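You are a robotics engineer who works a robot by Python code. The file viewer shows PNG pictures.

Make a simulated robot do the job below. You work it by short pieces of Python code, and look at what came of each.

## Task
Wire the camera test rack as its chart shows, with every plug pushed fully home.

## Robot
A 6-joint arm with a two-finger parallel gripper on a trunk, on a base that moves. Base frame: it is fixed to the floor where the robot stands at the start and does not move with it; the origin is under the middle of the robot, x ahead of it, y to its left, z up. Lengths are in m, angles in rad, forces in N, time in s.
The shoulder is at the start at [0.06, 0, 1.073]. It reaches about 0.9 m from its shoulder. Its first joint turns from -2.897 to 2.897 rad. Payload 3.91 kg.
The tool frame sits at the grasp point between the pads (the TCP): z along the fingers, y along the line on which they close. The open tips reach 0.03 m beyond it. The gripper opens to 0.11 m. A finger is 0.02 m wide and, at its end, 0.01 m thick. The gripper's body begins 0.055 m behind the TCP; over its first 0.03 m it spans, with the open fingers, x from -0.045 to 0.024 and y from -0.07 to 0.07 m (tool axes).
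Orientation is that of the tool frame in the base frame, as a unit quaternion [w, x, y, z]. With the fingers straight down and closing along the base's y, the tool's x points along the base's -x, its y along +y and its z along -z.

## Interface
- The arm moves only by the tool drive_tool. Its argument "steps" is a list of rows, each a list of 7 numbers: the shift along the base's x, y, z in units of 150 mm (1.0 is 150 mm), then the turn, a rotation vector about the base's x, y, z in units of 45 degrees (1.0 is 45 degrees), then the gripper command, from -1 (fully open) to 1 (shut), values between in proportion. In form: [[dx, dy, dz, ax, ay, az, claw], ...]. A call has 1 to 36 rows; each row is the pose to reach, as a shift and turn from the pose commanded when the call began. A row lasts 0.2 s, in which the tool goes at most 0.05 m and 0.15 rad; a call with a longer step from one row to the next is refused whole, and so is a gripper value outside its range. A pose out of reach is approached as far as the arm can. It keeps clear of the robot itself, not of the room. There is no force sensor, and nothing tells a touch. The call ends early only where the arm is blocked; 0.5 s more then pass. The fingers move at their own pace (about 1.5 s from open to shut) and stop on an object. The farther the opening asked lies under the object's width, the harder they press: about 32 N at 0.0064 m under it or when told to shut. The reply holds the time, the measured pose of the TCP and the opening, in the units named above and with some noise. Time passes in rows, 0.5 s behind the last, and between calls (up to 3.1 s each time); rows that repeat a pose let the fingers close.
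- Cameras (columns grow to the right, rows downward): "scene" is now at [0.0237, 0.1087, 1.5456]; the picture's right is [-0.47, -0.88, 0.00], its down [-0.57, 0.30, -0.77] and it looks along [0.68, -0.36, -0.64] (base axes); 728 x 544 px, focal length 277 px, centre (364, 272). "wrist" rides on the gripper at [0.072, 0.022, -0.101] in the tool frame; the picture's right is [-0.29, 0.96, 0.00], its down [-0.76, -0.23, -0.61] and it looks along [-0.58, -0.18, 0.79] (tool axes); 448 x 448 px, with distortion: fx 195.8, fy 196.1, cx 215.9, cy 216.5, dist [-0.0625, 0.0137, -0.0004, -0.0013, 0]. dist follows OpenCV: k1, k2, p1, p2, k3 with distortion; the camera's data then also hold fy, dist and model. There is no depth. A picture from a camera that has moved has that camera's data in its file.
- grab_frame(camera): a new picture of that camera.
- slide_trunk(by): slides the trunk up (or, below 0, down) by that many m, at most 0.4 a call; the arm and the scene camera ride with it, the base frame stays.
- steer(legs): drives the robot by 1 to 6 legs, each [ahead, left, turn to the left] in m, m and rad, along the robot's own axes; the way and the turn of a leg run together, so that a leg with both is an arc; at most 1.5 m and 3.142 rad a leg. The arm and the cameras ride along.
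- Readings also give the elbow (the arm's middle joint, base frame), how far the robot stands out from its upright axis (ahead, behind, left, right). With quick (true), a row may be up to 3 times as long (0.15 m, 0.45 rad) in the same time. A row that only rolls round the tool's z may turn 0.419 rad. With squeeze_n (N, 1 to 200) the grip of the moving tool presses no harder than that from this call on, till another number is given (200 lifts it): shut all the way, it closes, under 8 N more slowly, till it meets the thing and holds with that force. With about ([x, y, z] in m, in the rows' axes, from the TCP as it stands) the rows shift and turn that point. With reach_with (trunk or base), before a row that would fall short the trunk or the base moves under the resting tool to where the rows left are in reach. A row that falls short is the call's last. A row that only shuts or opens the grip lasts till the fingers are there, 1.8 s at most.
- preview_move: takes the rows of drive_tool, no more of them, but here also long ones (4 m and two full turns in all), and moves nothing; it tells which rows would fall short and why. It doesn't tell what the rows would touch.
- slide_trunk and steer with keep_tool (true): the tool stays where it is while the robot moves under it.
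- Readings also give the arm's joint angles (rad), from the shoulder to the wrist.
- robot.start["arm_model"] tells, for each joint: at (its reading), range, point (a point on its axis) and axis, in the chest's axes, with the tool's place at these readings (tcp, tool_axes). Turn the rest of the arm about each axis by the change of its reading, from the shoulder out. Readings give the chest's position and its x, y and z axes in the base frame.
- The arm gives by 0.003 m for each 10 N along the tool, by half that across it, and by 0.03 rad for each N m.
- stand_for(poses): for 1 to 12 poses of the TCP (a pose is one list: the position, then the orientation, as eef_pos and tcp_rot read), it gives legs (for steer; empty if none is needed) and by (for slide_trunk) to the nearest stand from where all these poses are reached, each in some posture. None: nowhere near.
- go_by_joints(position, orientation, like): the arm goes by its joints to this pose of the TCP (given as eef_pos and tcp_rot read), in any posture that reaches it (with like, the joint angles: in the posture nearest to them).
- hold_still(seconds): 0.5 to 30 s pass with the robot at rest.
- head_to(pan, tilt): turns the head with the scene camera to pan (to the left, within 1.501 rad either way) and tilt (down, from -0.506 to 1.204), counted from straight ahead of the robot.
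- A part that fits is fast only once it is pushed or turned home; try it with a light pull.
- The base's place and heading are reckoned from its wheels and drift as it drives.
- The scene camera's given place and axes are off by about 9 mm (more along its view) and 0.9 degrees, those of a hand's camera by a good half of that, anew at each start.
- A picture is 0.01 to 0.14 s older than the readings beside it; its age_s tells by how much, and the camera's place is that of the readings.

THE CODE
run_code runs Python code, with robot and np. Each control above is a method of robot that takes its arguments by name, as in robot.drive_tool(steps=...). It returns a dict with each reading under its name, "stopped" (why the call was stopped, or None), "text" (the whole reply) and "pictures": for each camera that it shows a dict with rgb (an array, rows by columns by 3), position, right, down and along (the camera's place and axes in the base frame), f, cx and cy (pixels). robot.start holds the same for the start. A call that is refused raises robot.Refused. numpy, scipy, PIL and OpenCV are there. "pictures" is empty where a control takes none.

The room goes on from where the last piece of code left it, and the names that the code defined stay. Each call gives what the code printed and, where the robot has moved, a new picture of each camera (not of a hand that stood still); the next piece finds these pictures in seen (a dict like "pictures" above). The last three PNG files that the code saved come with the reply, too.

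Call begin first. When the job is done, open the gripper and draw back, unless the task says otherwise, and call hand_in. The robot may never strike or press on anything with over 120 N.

Request:
begin()

```text
The code runs in /workdir/runs/start0.
t: 0.0
eef_pos: [0.195, -0.2664, 1.1883]
tcp_rot: [0.001, 0.0, 1.0, 0.0]
opening: 0.11
joint angles: [1.1, -0.017, 0.0, 1.632, 0.0, 1.527, -1.101]
elbow: [0.044, 0.031, 1.4401]
trunk travel left (down, up): [-0.513, 0.077]
robot x, y, heading: [-0.001, -0.0034, 0.002]
stands out: [0.296, 0.296, 0.296, 0.336]
chest position: [-0.001, -0.0002, 1.0731]
chest axes: [[1.0, 0.0, 0.0001], [0.0, 1.0, -0.0001], [-0.0001, 0.0001, 1.0]]
head pan, tilt: [-0.485, 0.698]
at 0 s; pictures: scene, wrist
```

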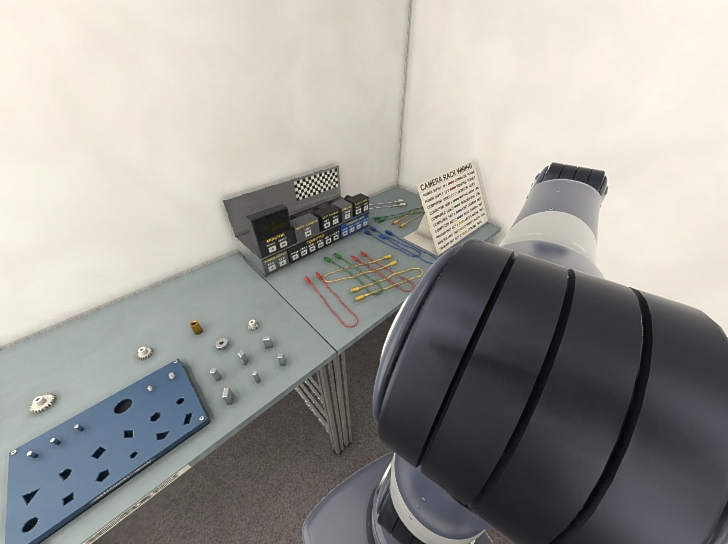

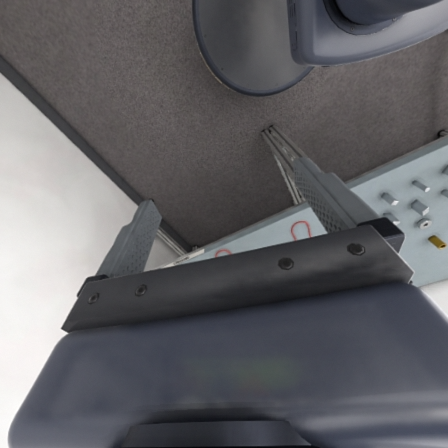

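```python
import json, os
for k,v in robot.start.items():
    if k!='pictures': print(k, v)
for k,v in robot.start['pictures'].items():
    print(k, {a:(b if a!='rgb' else b.shape) for a,b in v.items()})
from PIL import Image
im=Image.fromarray(robot.start['pictures']['scene']['rgb'])
im.crop((210,140,510,340)).resize((1500,1000),Image.LANCZOS).save('a.png')
print([m for m in dir(robot) if not m.startswith('_')])
print(os.listdir('.'))
```

```text
stopped None
text t: 0.0
eef_pos: [0.195, -0.2664, 1.1883]
tcp_rot: [0.001, 0.0, 1.0, 0.0]
opening: 0.11
joint angles: [1.1, -0.017, 0.0, 1.632, 0.0, 1.527, -1.101]
elbow: [0.044, 0.031, 1.4401]
trunk travel left (down, up): [-0.513, 0.077]
robot x, y, heading: [-0.001, -0.0034, 0.002]
stands out: [0.296, 0.296, 0.296, 0.336]
chest position: [-0.001, -0.0002, 1.0731]
chest axes: [[1.0, 0.0, 0.0001], [0.0, 1.0, -0.0001], [-0.0001, 0.0001, 1.0]]
head pan, tilt: [-0.485, 0.698]
t 0.0
eef_pos [0.195, -0.2664, 1.1883]
tcp_rot [0.001, 0.0, 1.0, 0.0]
opening 0.11
joint angles [1.1, -0.017, 0.0, 1.632, 0.0, 1.527, -1.101]
elbow [0.044, 0.031, 1.4401]
trunk travel left (down, up) [-0.513, 0.077]
robot x, y, heading [-0.001, -0.0034, 0.002]
stands out [0.296, 0.296, 0.296, 0.336]
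chest position [-0.001, -0.0002, 1.0731]
chest axes [[1.0, 0.0, 0.0001], [0.0, 1.0, -0.0001], [-0.0001, 0.0001, 1.0]]
head pan, tilt [-0.485, 0.698]
arm_model {'at': [1.10026, -0.01763, 0.0, 1.63171, 0.0007, 1.52629, -1.10095], 'range': [[-2.86234, 2.86234], [-1.46608, 2.05949], [0.0, 0.0], [0.03491, 2.6529], [-2.86234, 2.86234], [-2.00713, 2.00713], [-3.00197, 3.00197]], 'point': [[0.0601, -0.0001, -0.1655], [0.0601, -0.0001, 0.0002], [0.0593, 0.0016, 0.1093], [0.0436, 0.0323, 0.3636], [0.0918, -0.0623, 0.3289], [0.1953, -0.2657, 0.319], [0.1953, -0.2658, 0.249]], 'axis': [[-0.0001, 0.0001, -1.0], [0.8913, 0.4534, -0.0001], [0.0, 0.0, 0.0], [0.8913, 0.4534, -0.0001], [0.453, -0.8905, -0.0435], [0.8913, 0.4534, 0.0006], [0.001, -0.0006, -1.0]], 'slides': [False, False, False, False, False, False, False], 'tcp': [0.1955, -0.2658, 0.114], 'tool_axes': [[-1.0, -0.0008, -0.001], [-0.0008, 1.0, -0.0006], [0.001, -0.0006, -1.0]]}
scene {'position': array([0.0237, 0.1087, 1.5456]), 'right': array([-0.4662, -0.8847,  0.    ]), 'down': array([-0.5692,  0.2999, -0.7656]), 'along': array([ 0.6773, -0.3569, -0.6433]), 'f': 277.0, 'cx': 364.0, 'cy': 272.0, 'age_s': 0.043, 'rgb': (544, 728, 3)}
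wrist {'position': array([ 0.1223, -0.2452,  1.2882]), 'right': array([ 2.90e-01,  9.57e-01, -4.00e-04]), 'down': array([ 0.7591, -0.2297,  0.609 ]), 'along': array([ 0.5828, -0.1769, -0.7931]), 'f': 195.8, 'cx': 215.9, 'cy': 216.5, 'fy': 196.1, 'dist': array([-0.0625,  0.0137, -0.0004, -0.0013,  0.    ]), 'model': 'radial', 'age_s': 0.015, 'rgb': (448, 448, 3)}
['Refused', 'start']
['now.json', '.link', '.new', 'a.png', '.mark', '.shown', 'printed.txt', 'pics']
at 0 s; pictures: a.png
```

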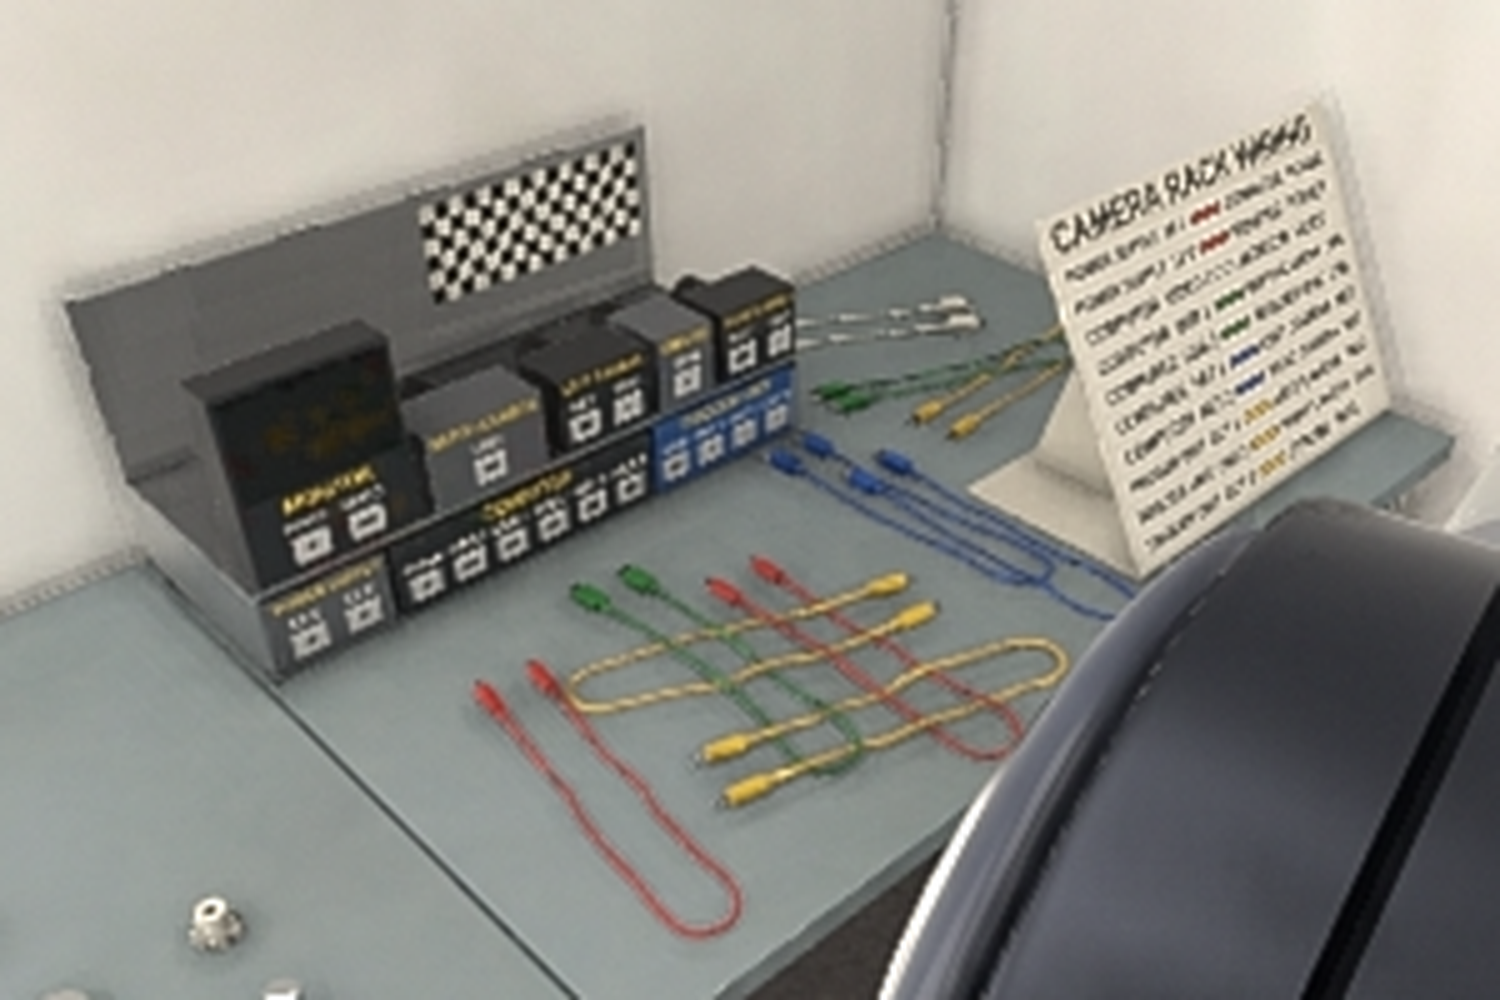

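```python
import cv2
from scipy.spatial.transform import Rotation as Rot
np.set_printoptions(precision=4,suppress=True,linewidth=160)
def camR(p): return np.array([p['right'],p['down'],p['along']]).T
def ray(p,u,v):
    K=np.array([[p['f'],0,p['cx']],[0,p.get('fy',p['f']),p['cy']],[0,0,1]])
    d=p.get('dist',np.zeros(5))
    xy=cv2.undistortPointsIter(np.array([[[u,v]]],float),K,np.array(d,float),None,None,(3,50,1e-9))[0,0]
    r=camR(p)@np.array([xy[0],xy[1],1]); return np.array(p['position']), r/np.linalg.norm(r)
def onz(p,u,v,z):
    o,r=ray(p,u,v); return o+r*(z-o[2])/r[2]
def tri(obs):
    A=np.zeros((3,3));b=np.zeros(3);rs=[]
    for p,u,v in obs:
        o,r=ray(p,u,v);M=np.eye(3)-np.outer(r,r);A+=M;b+=M@o;rs.append((M,o))
    X=np.linalg.solve(A,b);return X,[np.linalg.norm(M@(X-o)) for M,o in rs]
S0=robot.start['pictures']['scene'];W0=robot.start['pictures']['wrist']
print(tri([(S0,350.5,327),(W0,301,221.5)]))
print(tri([(S0,196,327),(W0,437,241)]))
print(tri([(S0,337,351),(W0,307,202)]))
print(open('now.json').read()[:600]); print(os.listdir('pics'))
import time
```

```text
(array([ 0.5326, -0.1118,  0.8536]), [np.float64(0.0015682246919073613), np.float64(0.0015682246919074508)])
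(array([0.7326, 0.311 , 0.8741]), [np.float64(0.00449838788850871), np.float64(0.004498387888508773)])
(array([ 0.5374, -0.0609,  0.7596]), [np.float64(0.0021125831397046904), np.float64(0.002112583139704463)])
{"scene": "pics/001_scene", "wrist": "pics/001_wrist"}
['001_scene.png', '000_scene.png', '000_wrist.json', '000_scene.json', '001_wrist.json', '001_wrist.png', '000_wrist.png', '001_scene.json']
at 0 s; pictures: none, as the robot has not moved
```

```python
def c2(x,y): return 210+x/5,140+y/5
for n,(x,y) in dict(rackL=(282,680),rackR=(797,430),rackBL=(150,565),corner=(935,230),tabFR=(1453,440),chartL=(1140,580),chartR=(1395,410),chartB=(970,490),red1=(485,695),red2=(540,675),redloop=(700,935),blue=(785,460),green2=(830,395),white=(965,318),edge=(720,995),edge2=(940,850)).items():
    print(n,onz(S0,*c2(x,y),0.85))
print(onz(S0,337,351,.85),onz(S0,100,530,.85))
```

```text
rackL [0.9096 0.0653 0.85  ]
rackR [ 1.0516 -0.4626  0.85  ]
rackBL [1.1129 0.1306 0.85  ]
corner [ 1.3931 -0.8438  0.85  ]
tabFR [ 0.7408 -1.0124  0.85  ]
chartL [ 0.7037 -0.6002  0.85  ]
chartR [ 0.8082 -1.0071  0.85  ]
chartB [ 0.8846 -0.5516  0.85  ]
red1 [ 0.8203 -0.0669  0.85  ]
red2 [ 0.8228 -0.112   0.85  ]
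redloop [ 0.5378 -0.1123  0.85  ]
blue [ 1.0088 -0.4264  0.85  ]
green2 [ 1.0962 -0.525   0.85  ]
white [ 1.1756 -0.742   0.85  ]
edge [ 0.4909 -0.1032  0.85  ]
edge2 [ 0.5275 -0.2857  0.85  ]
[ 0.4761 -0.0408  0.85  ] [0.327  0.5013 0.85  ]
at 0 s; pictures: none, as the robot has not moved
```

```python
def show(r):
    print(r['text'])
r=robot.steer(legs=[[0.0,0.0,0.262],[0.04,-0.50,0.0]])
show(r)
r=robot.head_to(pan=0.0,tilt=0.85)
```

```text
t: 3.9
eef_pos: [0.4187, -0.6751, 1.1866]
tcp_rot: [0.001, -0.127, 0.992, 0.0]
opening: 0.11
joint angles: [1.1, -0.017, 0.0, 1.632, 0.0, 1.527, -1.101]
elbow: [0.1972, -0.4255, 1.4347]
trunk travel left (down, up): [-0.513, 0.077]
robot x, y, heading: [0.1621, -0.469, 0.258]
stands out: [0.296, 0.296, 0.296, 0.335]
chest position: [0.1627, -0.4674, 1.0729]
chest axes: [[0.9673, 0.2537, 0.0001], [-0.2537, 0.9673, -0.0004], [-0.0002, 0.0004, 1.0]]
head pan, tilt: [-0.485, 0.698]
at 5 s; pictures: scene, wrist
```

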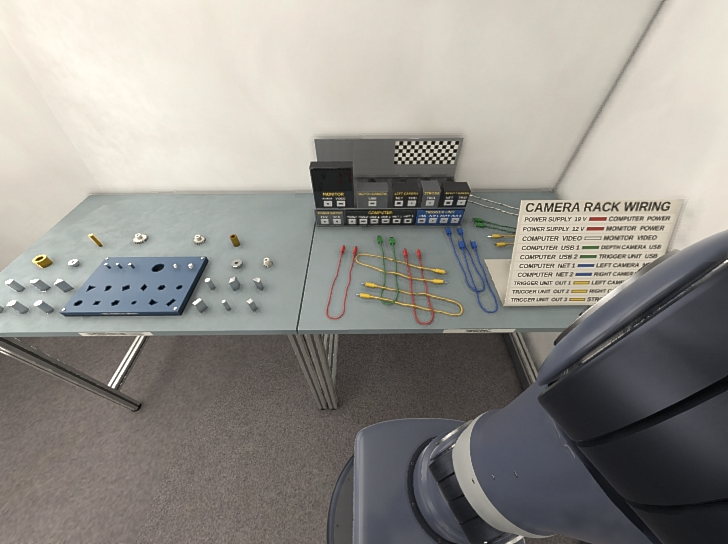

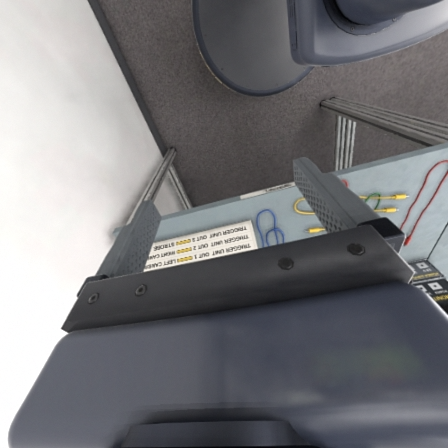

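```python
S1=seen['scene'];W1=seen['wrist']
def crop(p,box,s,name):
    a=p['rgb'] if isinstance(p,dict) else p
    im=Image.fromarray(a).crop(box); im=im.resize((int(im.width*s),int(im.height*s)),Image.LANCZOS); im.save(name); return im
crop(S1,(490,190,700,320),7,'a.png')
crop(S1,(295,150,525,340),6,'b.png')
print(tri([(S0,350.5,327),(S1,334,319)]),tri([(S0,*c2(282,680)),(S1,316,225)]),tri([(S0,*c2(797,430)),(S1,463,223)]))
```

```text
(array([ 0.5471, -0.119 ,  0.8336]), [np.float64(0.001738882093687563), np.float64(0.0017388820936874556)]) (array([0.8936, 0.0666, 0.8666]), [np.float64(0.0031636428544712667), np.float64(0.0031636428544716062)]) (array([ 1.0715, -0.471 ,  0.8435]), [np.float64(0.005873514624113079), np.float64(0.005873514624113275)])
at 5 s; pictures: a.png, b.png
```

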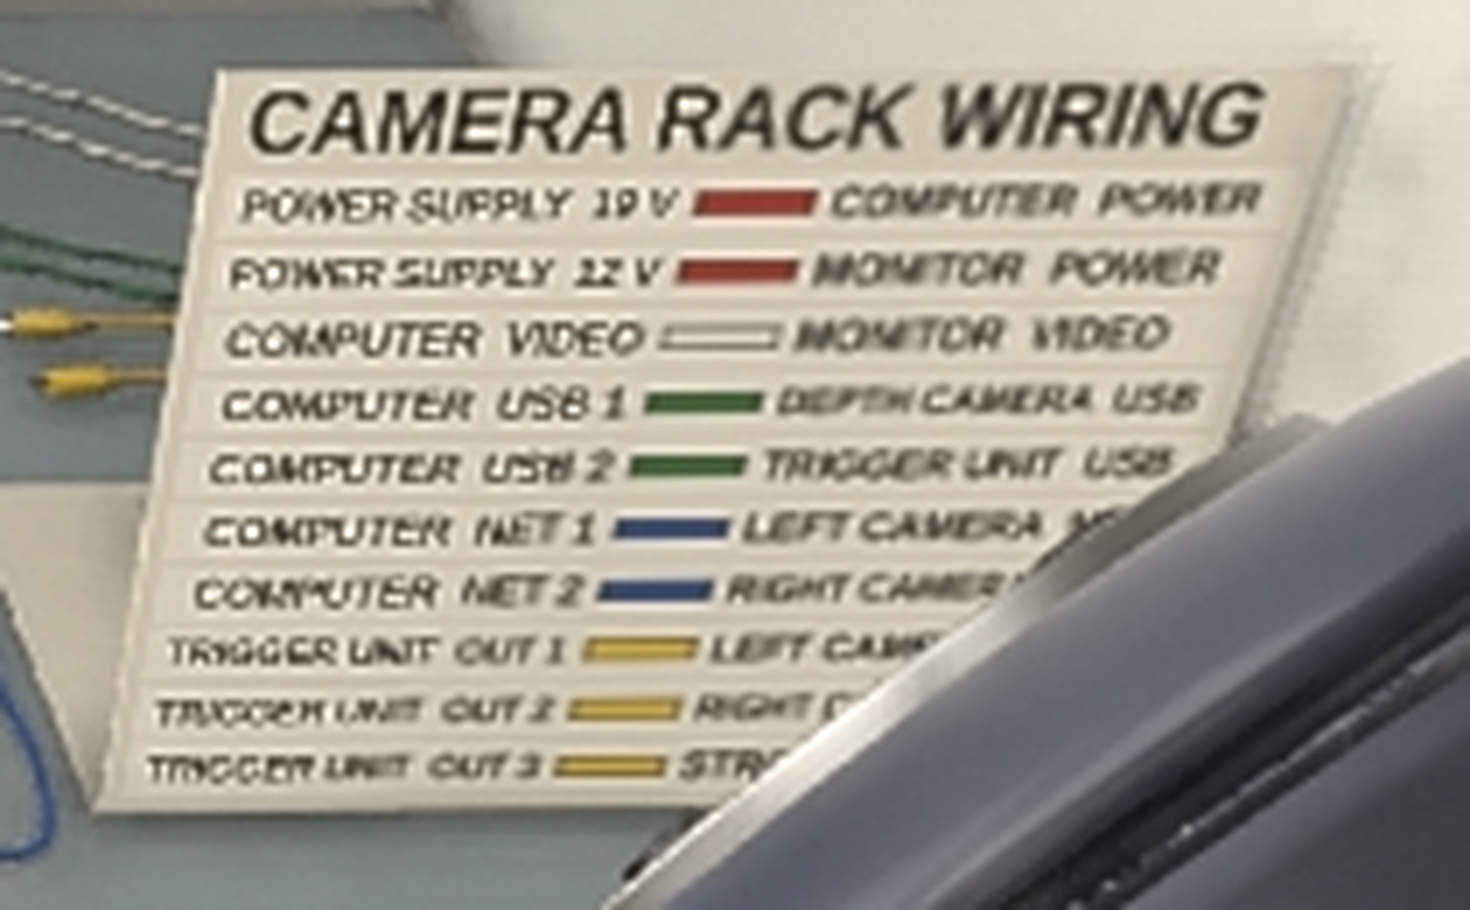

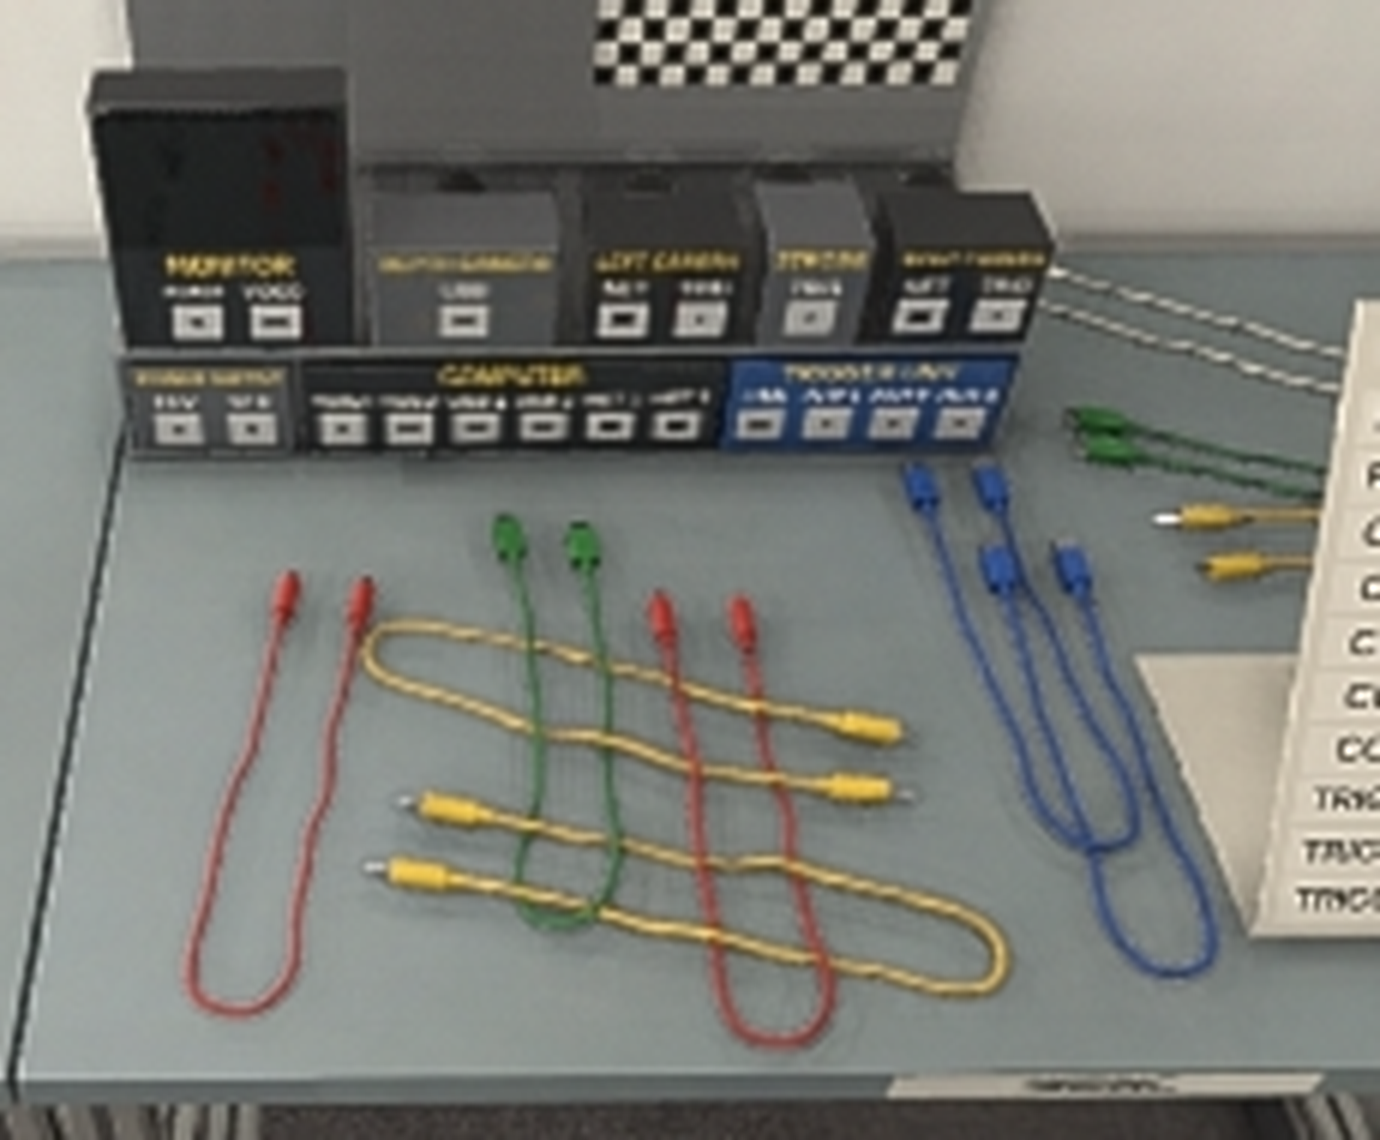

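```python
PSI=0.258
def Rz(a): return Rot.from_rotvec([0,0,a]).as_matrix()
def toolR(yaw,tilt,roll=0.0):
    # yaw relative to rack frame; returns in rack frame
    t=np.radians(tilt);y=np.radians(yaw)
    z=np.array([np.sin(t),0,-np.cos(t)]);yy=np.array([0,1.,0]);x=np.cross(yy,z)
    return Rz(y)@Rot.from_rotvec([np.radians(roll),0,0]).as_matrix()@np.array([x,yy,z]).T
def q2R(q): return Rot.from_quat([q[1],q[2],q[3],q[0]]).as_matrix()
def R2q(R): q=Rot.from_matrix(R).as_quat(); return [q[3],q[0],q[1],q[2]]
class St: pass
st=St(); st.grip=-1.0
RW=Rz(PSI)   # rack(work) frame -> base frame
def upd(r):
    st.r=r; st.p=RW.T@np.array(r['eef_pos']); st.R=RW.T@q2R(r['tcp_rot']); st.open=r['opening']; st.q=np.array(r['joint angles'])
    return r
def sync(): st.cp=st.p.copy(); st.cR=st.R.copy()
def g_of(w): return 1-2*w/0.11
def mkrows(wps,v=0.04,w=0.12):
    rows=[];p0=st.cp;R0=st.cR;pp=p0;Rp=R0;g=st.grip
    for wp in wps:
        p=np.array(wp[0],float) if wp[0] is not None else pp; R=wp[1] if wp[1] is not None else Rp
        if len(wp)>2 and wp[2] is not None: g=wp[2]
        vv=wp[3] if len(wp)>3 else v
        rv=Rot.from_matrix(R@Rp.T).as_rotvec()
        n=max(1,int(np.ceil(max(np.linalg.norm(p-pp)/vv,np.linalg.norm(rv)/w)-1e-9)))
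        for i in range(1,n+1):
            rows.append((pp+(p-pp)*i/n,Rot.from_rotvec(rv*i/n).as_matrix()@Rp,g))
        pp=p;Rp=R
    return rows
def enc(rows):
    return [[float(x) for x in (*(RW@(p-st.cp)/0.15),*(RW@Rot.from_matrix(R@st.cR.T).as_rotvec()/(np.pi/4)),g)] for p,R,g in rows]
def go(wps,v=0.04,w=0.12,**kw):
    rows=mkrows(wps,v,w)
    while rows:
        ch,rows=rows[:36],rows[36:]
        r=upd(robot.drive_tool(steps=enc(ch),**kw)); st.grip=ch[-1][2]
        if r['stopped']:
            print('STOPPED',r['stopped']); sync(); return r
        st.cp=ch[-1][0].copy();st.cR=ch[-1][1].copy()
    return r
def prev(wps):
    rows=mkrows(wps,0.1,0.3)[-36:]
    return robot.preview_move(steps=enc(rows))['text']
def stat():
    print('p',st.p,'err mm',(st.p-st.cp)*1e3,'rot err deg',np.degrees(Rot.from_matrix(st.R@st.cR.T).as_rotvec()).round(2),'open',st.open,'q',st.q,'t',st.r['t'])
upd(robot.hold_still(seconds=0.5)); sync(); stat()
print(prev([((0.42,-0.47,1.17),toolR(0,20))]))
r=go([((0.42,-0.47,1.17),toolR(0,20))]); stat(); print(r['text']); print(r['pictures'].keys())
```

```text
p [ 0.2326 -0.7599  1.1865] err mm [0. 0. 0.] rot err deg [0. 0. 0.] open 0.11 q [ 1.1   -0.017  0.     1.632  0.     1.527 -1.101] t 5.7
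every row is in reach
p [ 0.42   -0.4694  1.1695] err mm [ 0.0343  0.5931 -0.5   ] rot err deg [-0.1   0.27 -0.1 ] open 0.11 q [-0.096 -0.129  0.     1.812 -0.037  1.117  0.105] t 8.0
t: 8.0
eef_pos: [0.5259, -0.3467, 1.1695]
tcp_rot: [0.17, -0.126, 0.977, 0.021]
opening: 0.11
joint angles: [-0.096, -0.129, 0.0, 1.812, -0.037, 1.117, 0.105]
elbow: [0.1491, -0.4769, 1.4304]
joints allow a turn about the tool's z of: [2.793, -2.967]
trunk travel left (down, up): [-0.513, 0.077]
robot x, y, heading: [0.1621, -0.4689, 0.258]
stands out: [0.405, 0.296, 0.296, 0.296]
chest position: [0.1627, -0.4673, 1.0729]
chest axes: [[0.9673, 0.2536, 0.0], [-0.2536, 0.9673, -0.0005], [-0.0001, 0.0005, 1.0]]
head pan, tilt: [-0.002, 0.85]
dict_keys([])
at 8 s; pictures: scene, wrist
```

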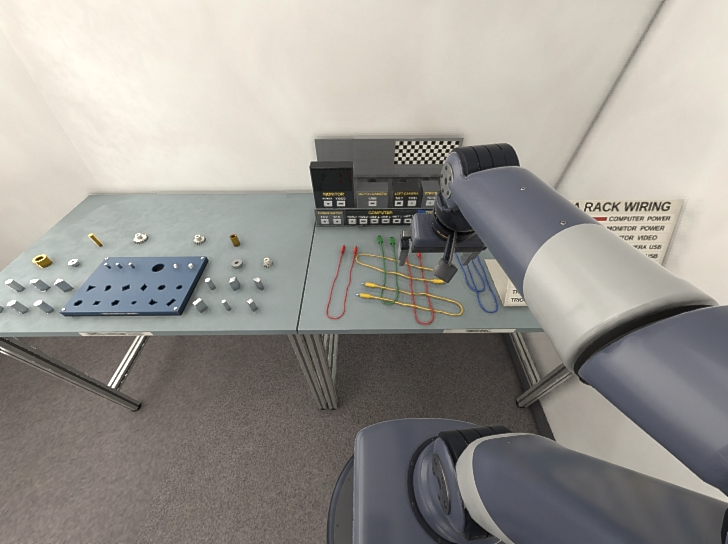

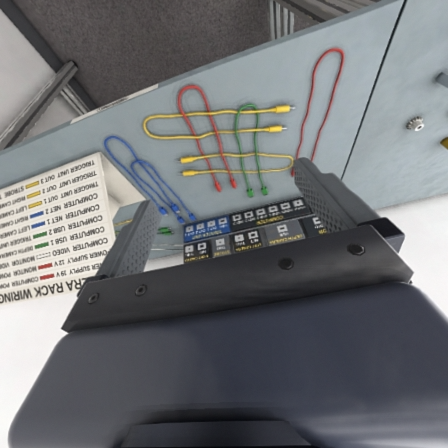

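```python
r=upd(robot.steer(legs=[[0.14,0,0]])); sync(); stat(); print(r['robot x, y, heading'])
PICS=[]
def snap(cam='wrist'):
    r=robot.grab_frame(camera=cam); p=dict(r['pictures'][cam])
    if 'eef_pos' in r: upd(r)
    p['tp']=st.p.copy();p['tR']=st.R.copy();p['open']=st.open;p['q']=st.q.copy();p['cp']=st.cp.copy();p['cR']=st.cR.copy()
    for k in ('position','right','down','along'): p[k]=RW.T@np.array(p[k])
    p['cam']=cam;p['id']=len(PICS);PICS.append(p);return p
p=snap(); print(st.r['text'])
print(p['tR'].T@(p['position']-p['tp']),p['tR'].T@camR(p))
go([((0.68,-0.45,1.05),toolR(0,35))]);stat()
A=snap()
print(A['tR'].T@(A['position']-A['tp']),A['tR'].T@camR(A))
Image.fromarray(A['rgb'][::-1,::-1]).resize((1344,1344),Image.LANCZOS).save('a.png')
```

```text
p [ 0.5627 -0.4681  1.1698] err mm [0. 0. 0.] rot err deg [0. 0. 0.] open 0.11 q [-0.094 -0.131  0.     1.812 -0.033  1.115  0.101] t 9.6
[0.3006, -0.4294, 0.254]
t: 9.6
eef_pos: [0.6635, -0.309, 1.1698]
tcp_rot: [0.171, -0.128, 0.977, 0.024]
opening: 0.11
joint angles: [-0.094, -0.131, 0.0, 1.812, -0.033, 1.115, 0.101]
elbow: [0.2857, -0.442, 1.4336]
trunk travel left (down, up): [-0.513, 0.077]
robot x, y, heading: [0.3006, -0.4294, 0.254]
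stands out: [0.405, 0.296, 0.296, 0.296]
chest position: [0.3004, -0.4309, 1.0731]
chest axes: [[0.9668, 0.2555, -0.0001], [-0.2555, 0.9668, -0.0005], [0.0, 0.0005, 1.0]]
head pan, tilt: [-0.002, 0.85]
[ 0.0724  0.0211 -0.103 ] [[-0.2902 -0.7608 -0.5805]
 [ 0.9569 -0.2295 -0.1777]
 [ 0.002  -0.6071  0.7947]]
p [ 0.6802 -0.4501  1.0516] err mm [ 0.1599 -0.1396  1.6   ] rot err deg [-0.21  0.17  0.09] open 0.11 q [-0.131  0.255  0.     1.911 -0.204  0.38   0.295] t 11.7
[ 0.0733  0.0203 -0.1023] [[-0.2908 -0.7603 -0.5808]
 [ 0.9567 -0.2325 -0.1745]
 [-0.0023 -0.6066  0.7951]]
at 12 s; pictures: scene, wrist, a.png
```

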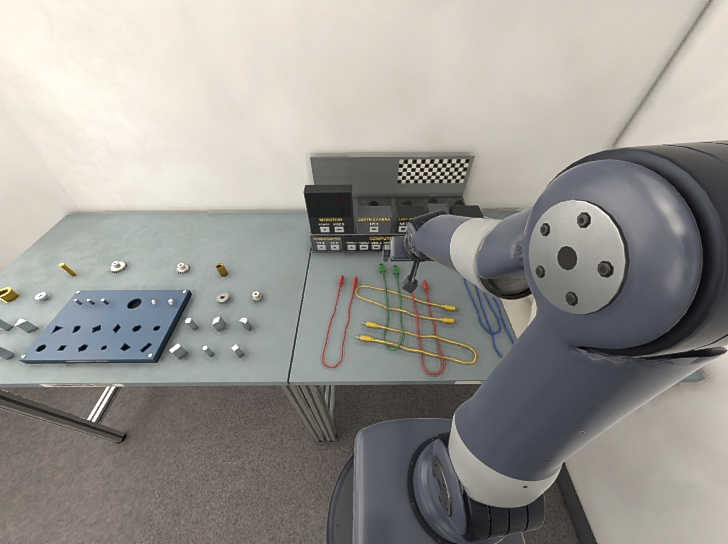

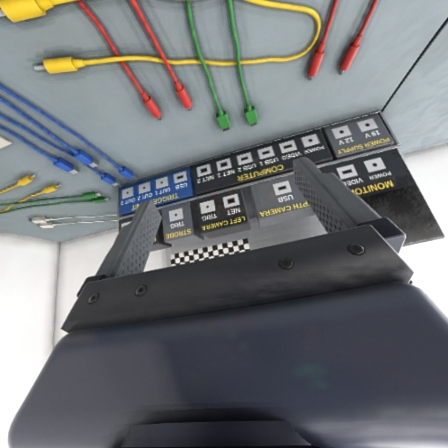

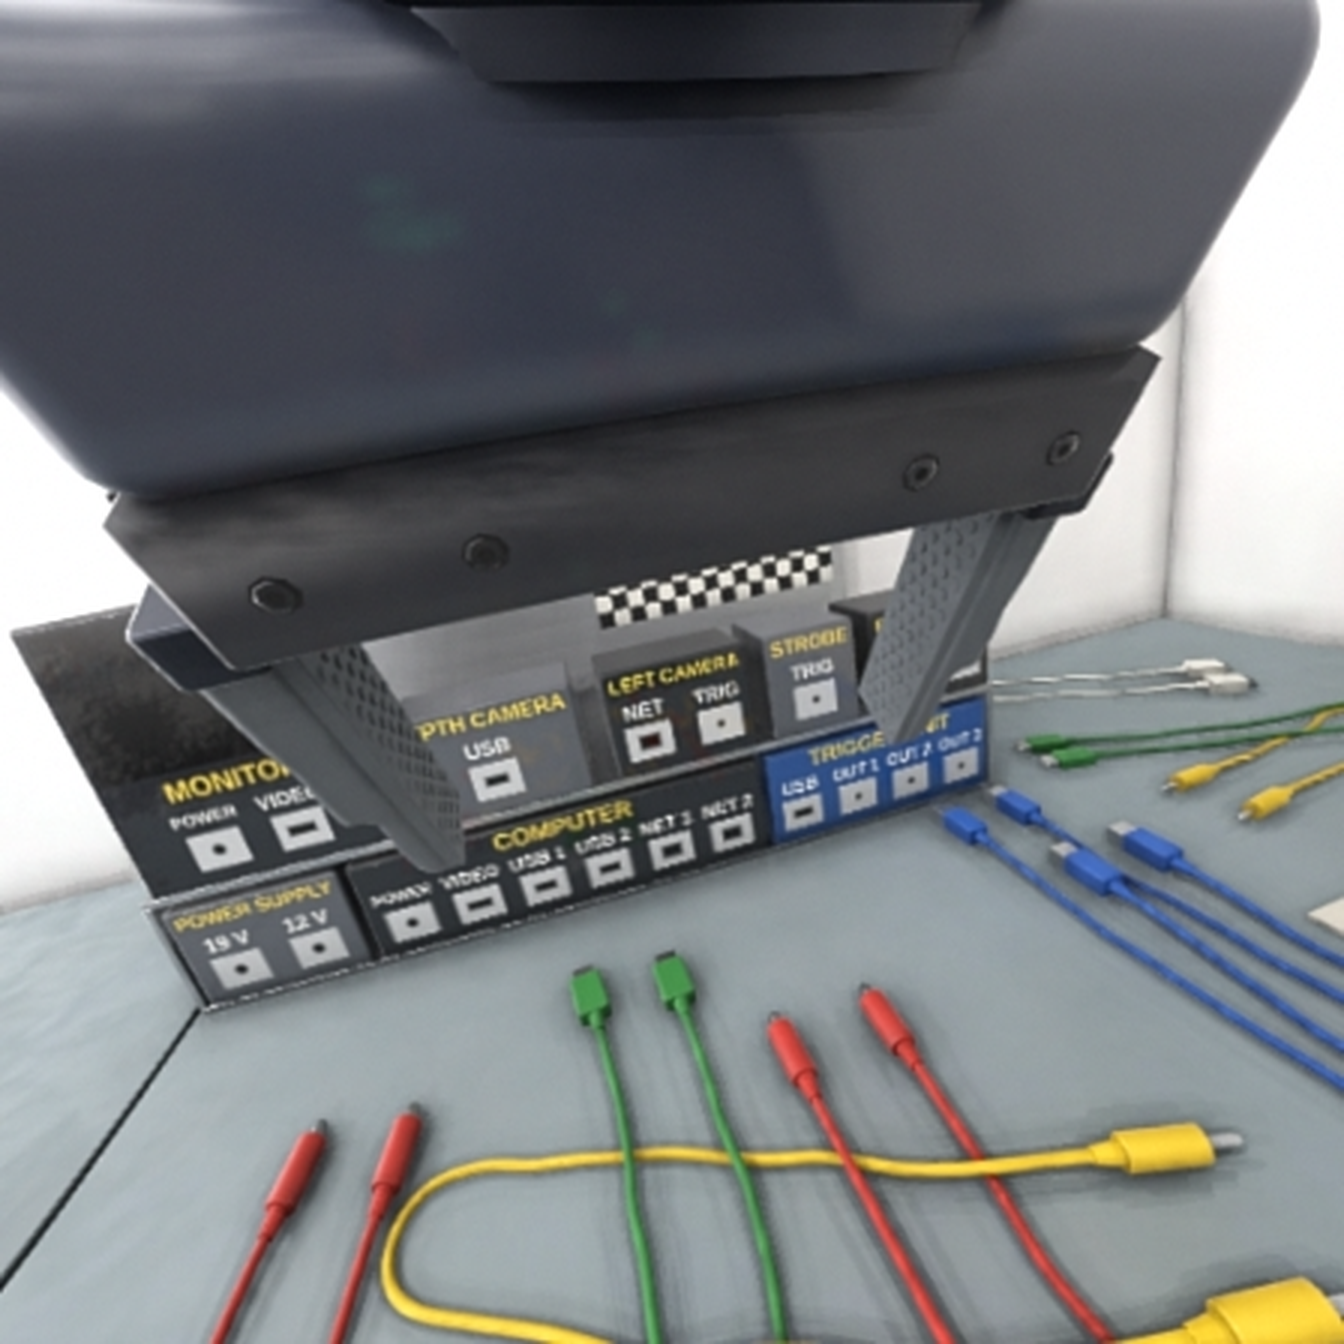

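```python
L=[snap() for i in range(8)]
for p in L: print(p['position'],p['along'],p['tp'],p['q'],p['age_s'],)
print(st.r['t'])
print(np.std([p['rgb'].astype(float) for p in L],axis=0).mean())
print(robot.grab_frame(camera='wrist').keys())
f=sorted(os.listdir('pics'))[-2]; print(f,open('pics/'+f).read())
```

```text
[ 0.5615 -0.4299  1.0936] [ 0.9312 -0.1743 -0.3202] [ 0.6802 -0.4501  1.0516] [-0.131  0.255  0.     1.911 -0.204  0.38   0.295] 0.02
[ 0.5615 -0.4299  1.0936] [ 0.9312 -0.1743 -0.3202] [ 0.6802 -0.4501  1.0516] [-0.131  0.255  0.     1.911 -0.204  0.38   0.295] 0.02
[ 0.5615 -0.4299  1.0936] [ 0.9312 -0.1743 -0.3202] [ 0.6802 -0.4501  1.0516] [-0.131  0.255  0.     1.911 -0.204  0.38   0.295] 0.02
[ 0.5615 -0.4299  1.0936] [ 0.9312 -0.1743 -0.3202] [ 0.6802 -0.4501  1.0516] [-0.131  0.255  0.     1.911 -0.204  0.38   0.295] 0.02
[ 0.5615 -0.4299  1.0936] [ 0.9312 -0.1743 -0.3202] [ 0.6802 -0.4501  1.0516] [-0.131  0.255  0.     1.911 -0.204  0.38   0.295] 0.02
[ 0.5615 -0.4299  1.0936] [ 0.9312 -0.1743 -0.3202] [ 0.6802 -0.4501  1.0516] [-0.131  0.255  0.     1.911 -0.204  0.38   0.295] 0.02
[ 0.5615 -0.4299  1.0936] [ 0.9312 -0.1743 -0.3202] [ 0.6802 -0.4501  1.0516] [-0.131  0.255  0.     1.911 -0.204  0.38   0.295] 0.02
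[ 0.5615 -0.4299  1.0936] [ 0.9312 -0.1743 -0.3202] [ 0.6802 -0.4501  1.0516] [-0.131  0.255  0.     1.911 -0.204  0.38   0.295] 0.02
11.7
5.344209599647164
dict_keys(['stopped', 'text', 'taken', 'pictures'])
022_wrist.json {"position": [0.6526, -0.2724, 1.0936], "right": [-0.0162, 0.9862, 0.1645], "down": [0.3271, -0.1502, 0.933], "along": [0.9448, 0.0691, -0.3202], "f": 195.8, "cx": 215.9, "cy": 216.5, "fy": 196.1, "dist": [-0.0625, 0.0137, -0.0004, -0.0013, 0], "model": "radial", "age_s": 0.02}
at 12 s; pictures: none, as the robot has not moved
```

```python
avg=np.mean([p['rgb'].astype(float) for p in L],axis=0)
print([np.round(p['rgb'].mean(),1) for p in L], np.median(np.std([p['rgb'].astype(float) for p in L],axis=0)))
M=[]
for i in range(6):
    upd(robot.hold_still(seconds=0.5)); p=snap(); M.append(p); print(p['position'],p['along'],p['tp'],p['q'],p['age_s'],p['open'],st.r['chest position'])
a=np.hstack([L[0]['rgb'][::-1,::-1][200:360,20:240],avg.astype(np.uint8)[::-1,::-1][200:360,20:240]])
Image.fromarray(a).resize((a.shape[1]*4,a.shape[0]*4),Image.LANCZOS).save('a.png')
```

```text
[np.float64(120.0), np.float64(116.5), np.float64(117.2), np.float64(116.3), np.float64(104.1), np.float64(107.7), np.float64(108.4), np.float64(115.2)] 4.948168853222372
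[ 0.5619 -0.4304  1.0932] [ 0.9312 -0.1742 -0.3201] [ 0.6797 -0.4526  1.0504] [-0.129  0.255  0.     1.911 -0.202  0.379  0.291] 0.03 0.11 [0.3007, -0.4308, 1.0731]
[ 0.5619 -0.4304  1.0932] [ 0.9312 -0.1741 -0.3202] [ 0.6796 -0.4526  1.0504] [-0.129  0.255  0.     1.911 -0.202  0.379  0.291] 0.039 0.11 [0.3007, -0.4308, 1.0731]
[ 0.5619 -0.4304  1.0932] [ 0.9312 -0.1741 -0.3202] [ 0.6796 -0.4526  1.0504] [-0.129  0.255  0.     1.911 -0.202  0.379  0.291] 0.016 0.11 [0.3007, -0.4308, 1.0731]
[ 0.5619 -0.4304  1.0932] [ 0.9312 -0.1741 -0.3202] [ 0.6796 -0.4526  1.0504] [-0.129  0.255  0.     1.911 -0.202  0.379  0.291] 0.026 0.11 [0.3007, -0.4308, 1.0731]
[ 0.5619 -0.4304  1.0932] [ 0.9312 -0.1741 -0.3202] [ 0.6796 -0.4526  1.0504] [-0.129  0.255  0.     1.911 -0.202  0.379  0.291] 0.035 0.11 [0.3007, -0.4308, 1.0731]
[ 0.5619 -0.4304  1.0932] [ 0.9312 -0.174  -0.3201] [ 0.6796 -0.4526  1.0504] [-0.129  0.255  0.     1.911 -0.202  0.379  0.291] 0.045 0.11 [0.3007, -0.4308, 1.0731]
at 15 s; pictures: scene, wrist, a.png
```

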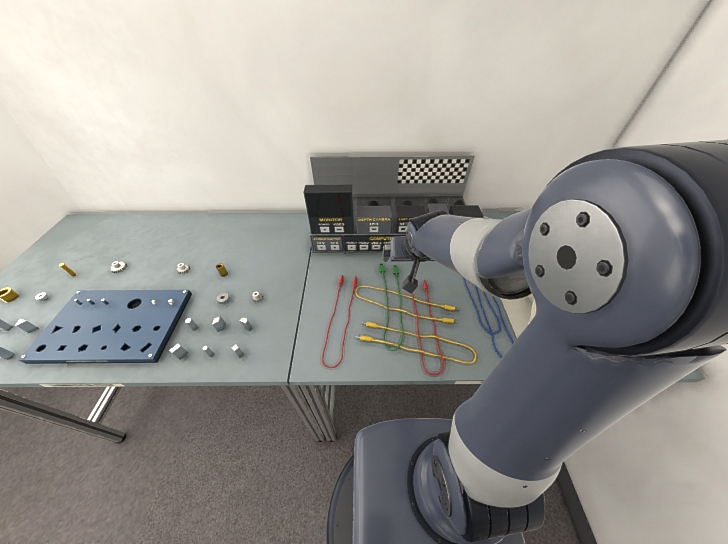

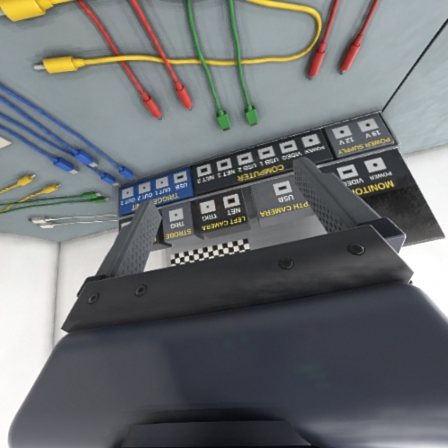

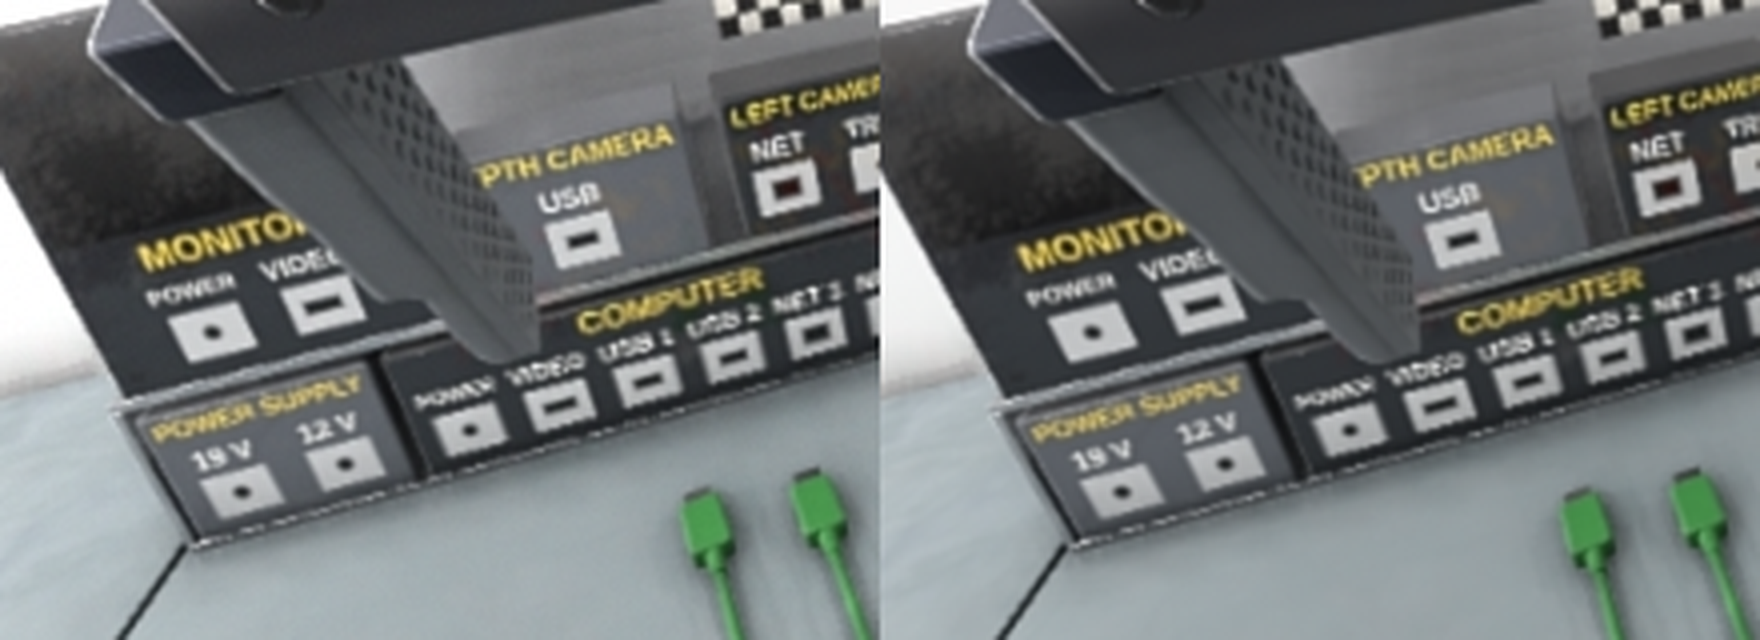

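```python
def snapN(n=3,cam='wrist'):
    p=snap(cam); acc=[p['rgb'].astype(np.float32)]
    for i in range(n-1): acc.append(robot.grab_frame(camera=cam)['pictures'][cam]['rgb'].astype(np.float32))
    p['rgb']=np.clip(np.mean(acc,axis=0),0,255).astype(np.uint8); return p
def settle(s=0.5): upd(robot.hold_still(seconds=s))
r=upd(robot.slide_trunk(by=-0.10,keep_tool=True)); stat(); sync()
CAL=[]
for pos,R in [((0.70,-0.45,1.03),toolR(0,25)),((0.76,-0.33,1.0),toolR(0,35)),((0.76,-0.55,1.0),toolR(0,35)),((0.74,-0.58,1.0),toolR(30,30))]:
    go([(pos,R)]); settle(); stat(); CAL.append(snapN())
def sheet(ps,name,s=2,cols=2):
    ims=[np.array(Image.fromarray(p['rgb'][::-1,::-1]).resize((448*s,448*s),Image.LANCZOS)) for p in ps]
    while len(ims)%cols: ims.append(np.zeros_like(ims[0]))
    Image.fromarray(np.vstack([np.hstack(ims[i:i+cols]) for i in range(0,len(ims),cols)])).save(name)
sheet(CAL,'a.png')
```

```text
p [ 0.6796 -0.4502  1.0505] err mm [-0.3746 -0.2054  0.5   ] rot err deg [-0.21  0.17  0.09] open 0.11 q [-0.133  0.106  0.     1.733 -0.117  0.703  0.195] t 16.9
p [ 0.7002 -0.4509  1.0307] err mm [ 0.2338 -0.8861  0.7   ] rot err deg [-0.02  0.1  -0.32] open 0.11 q [-0.113  0.243  0.     1.593 -0.061  0.874  0.147] t 18.3
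p [ 0.7596 -0.3311  0.9986] err mm [-0.4289 -1.0598 -1.4   ] rot err deg [ 0.2   0.   -0.14] open 0.11 q [-0.382  0.443  0.     1.489 -0.349  0.663  0.6  ] t 20.0
p [ 0.7606 -0.5511  1.0014] err mm [ 0.5624 -1.0955  1.4   ] rot err deg [ 0.28 -0.01  0.  ] open 0.11 q [ 0.147  0.375  0.     1.58   0.159  0.586 -0.251] t 22.2
p [ 0.7398 -0.5817  0.9996] err mm [-0.2351 -1.702  -0.4   ] rot err deg [ 0.25 -0.02 -0.31] open 0.11 q [ 0.33   0.431  0.     1.475  0.494  0.932 -1.086] t 24.1
at 24 s; pictures: scene, wrist, a.png
```

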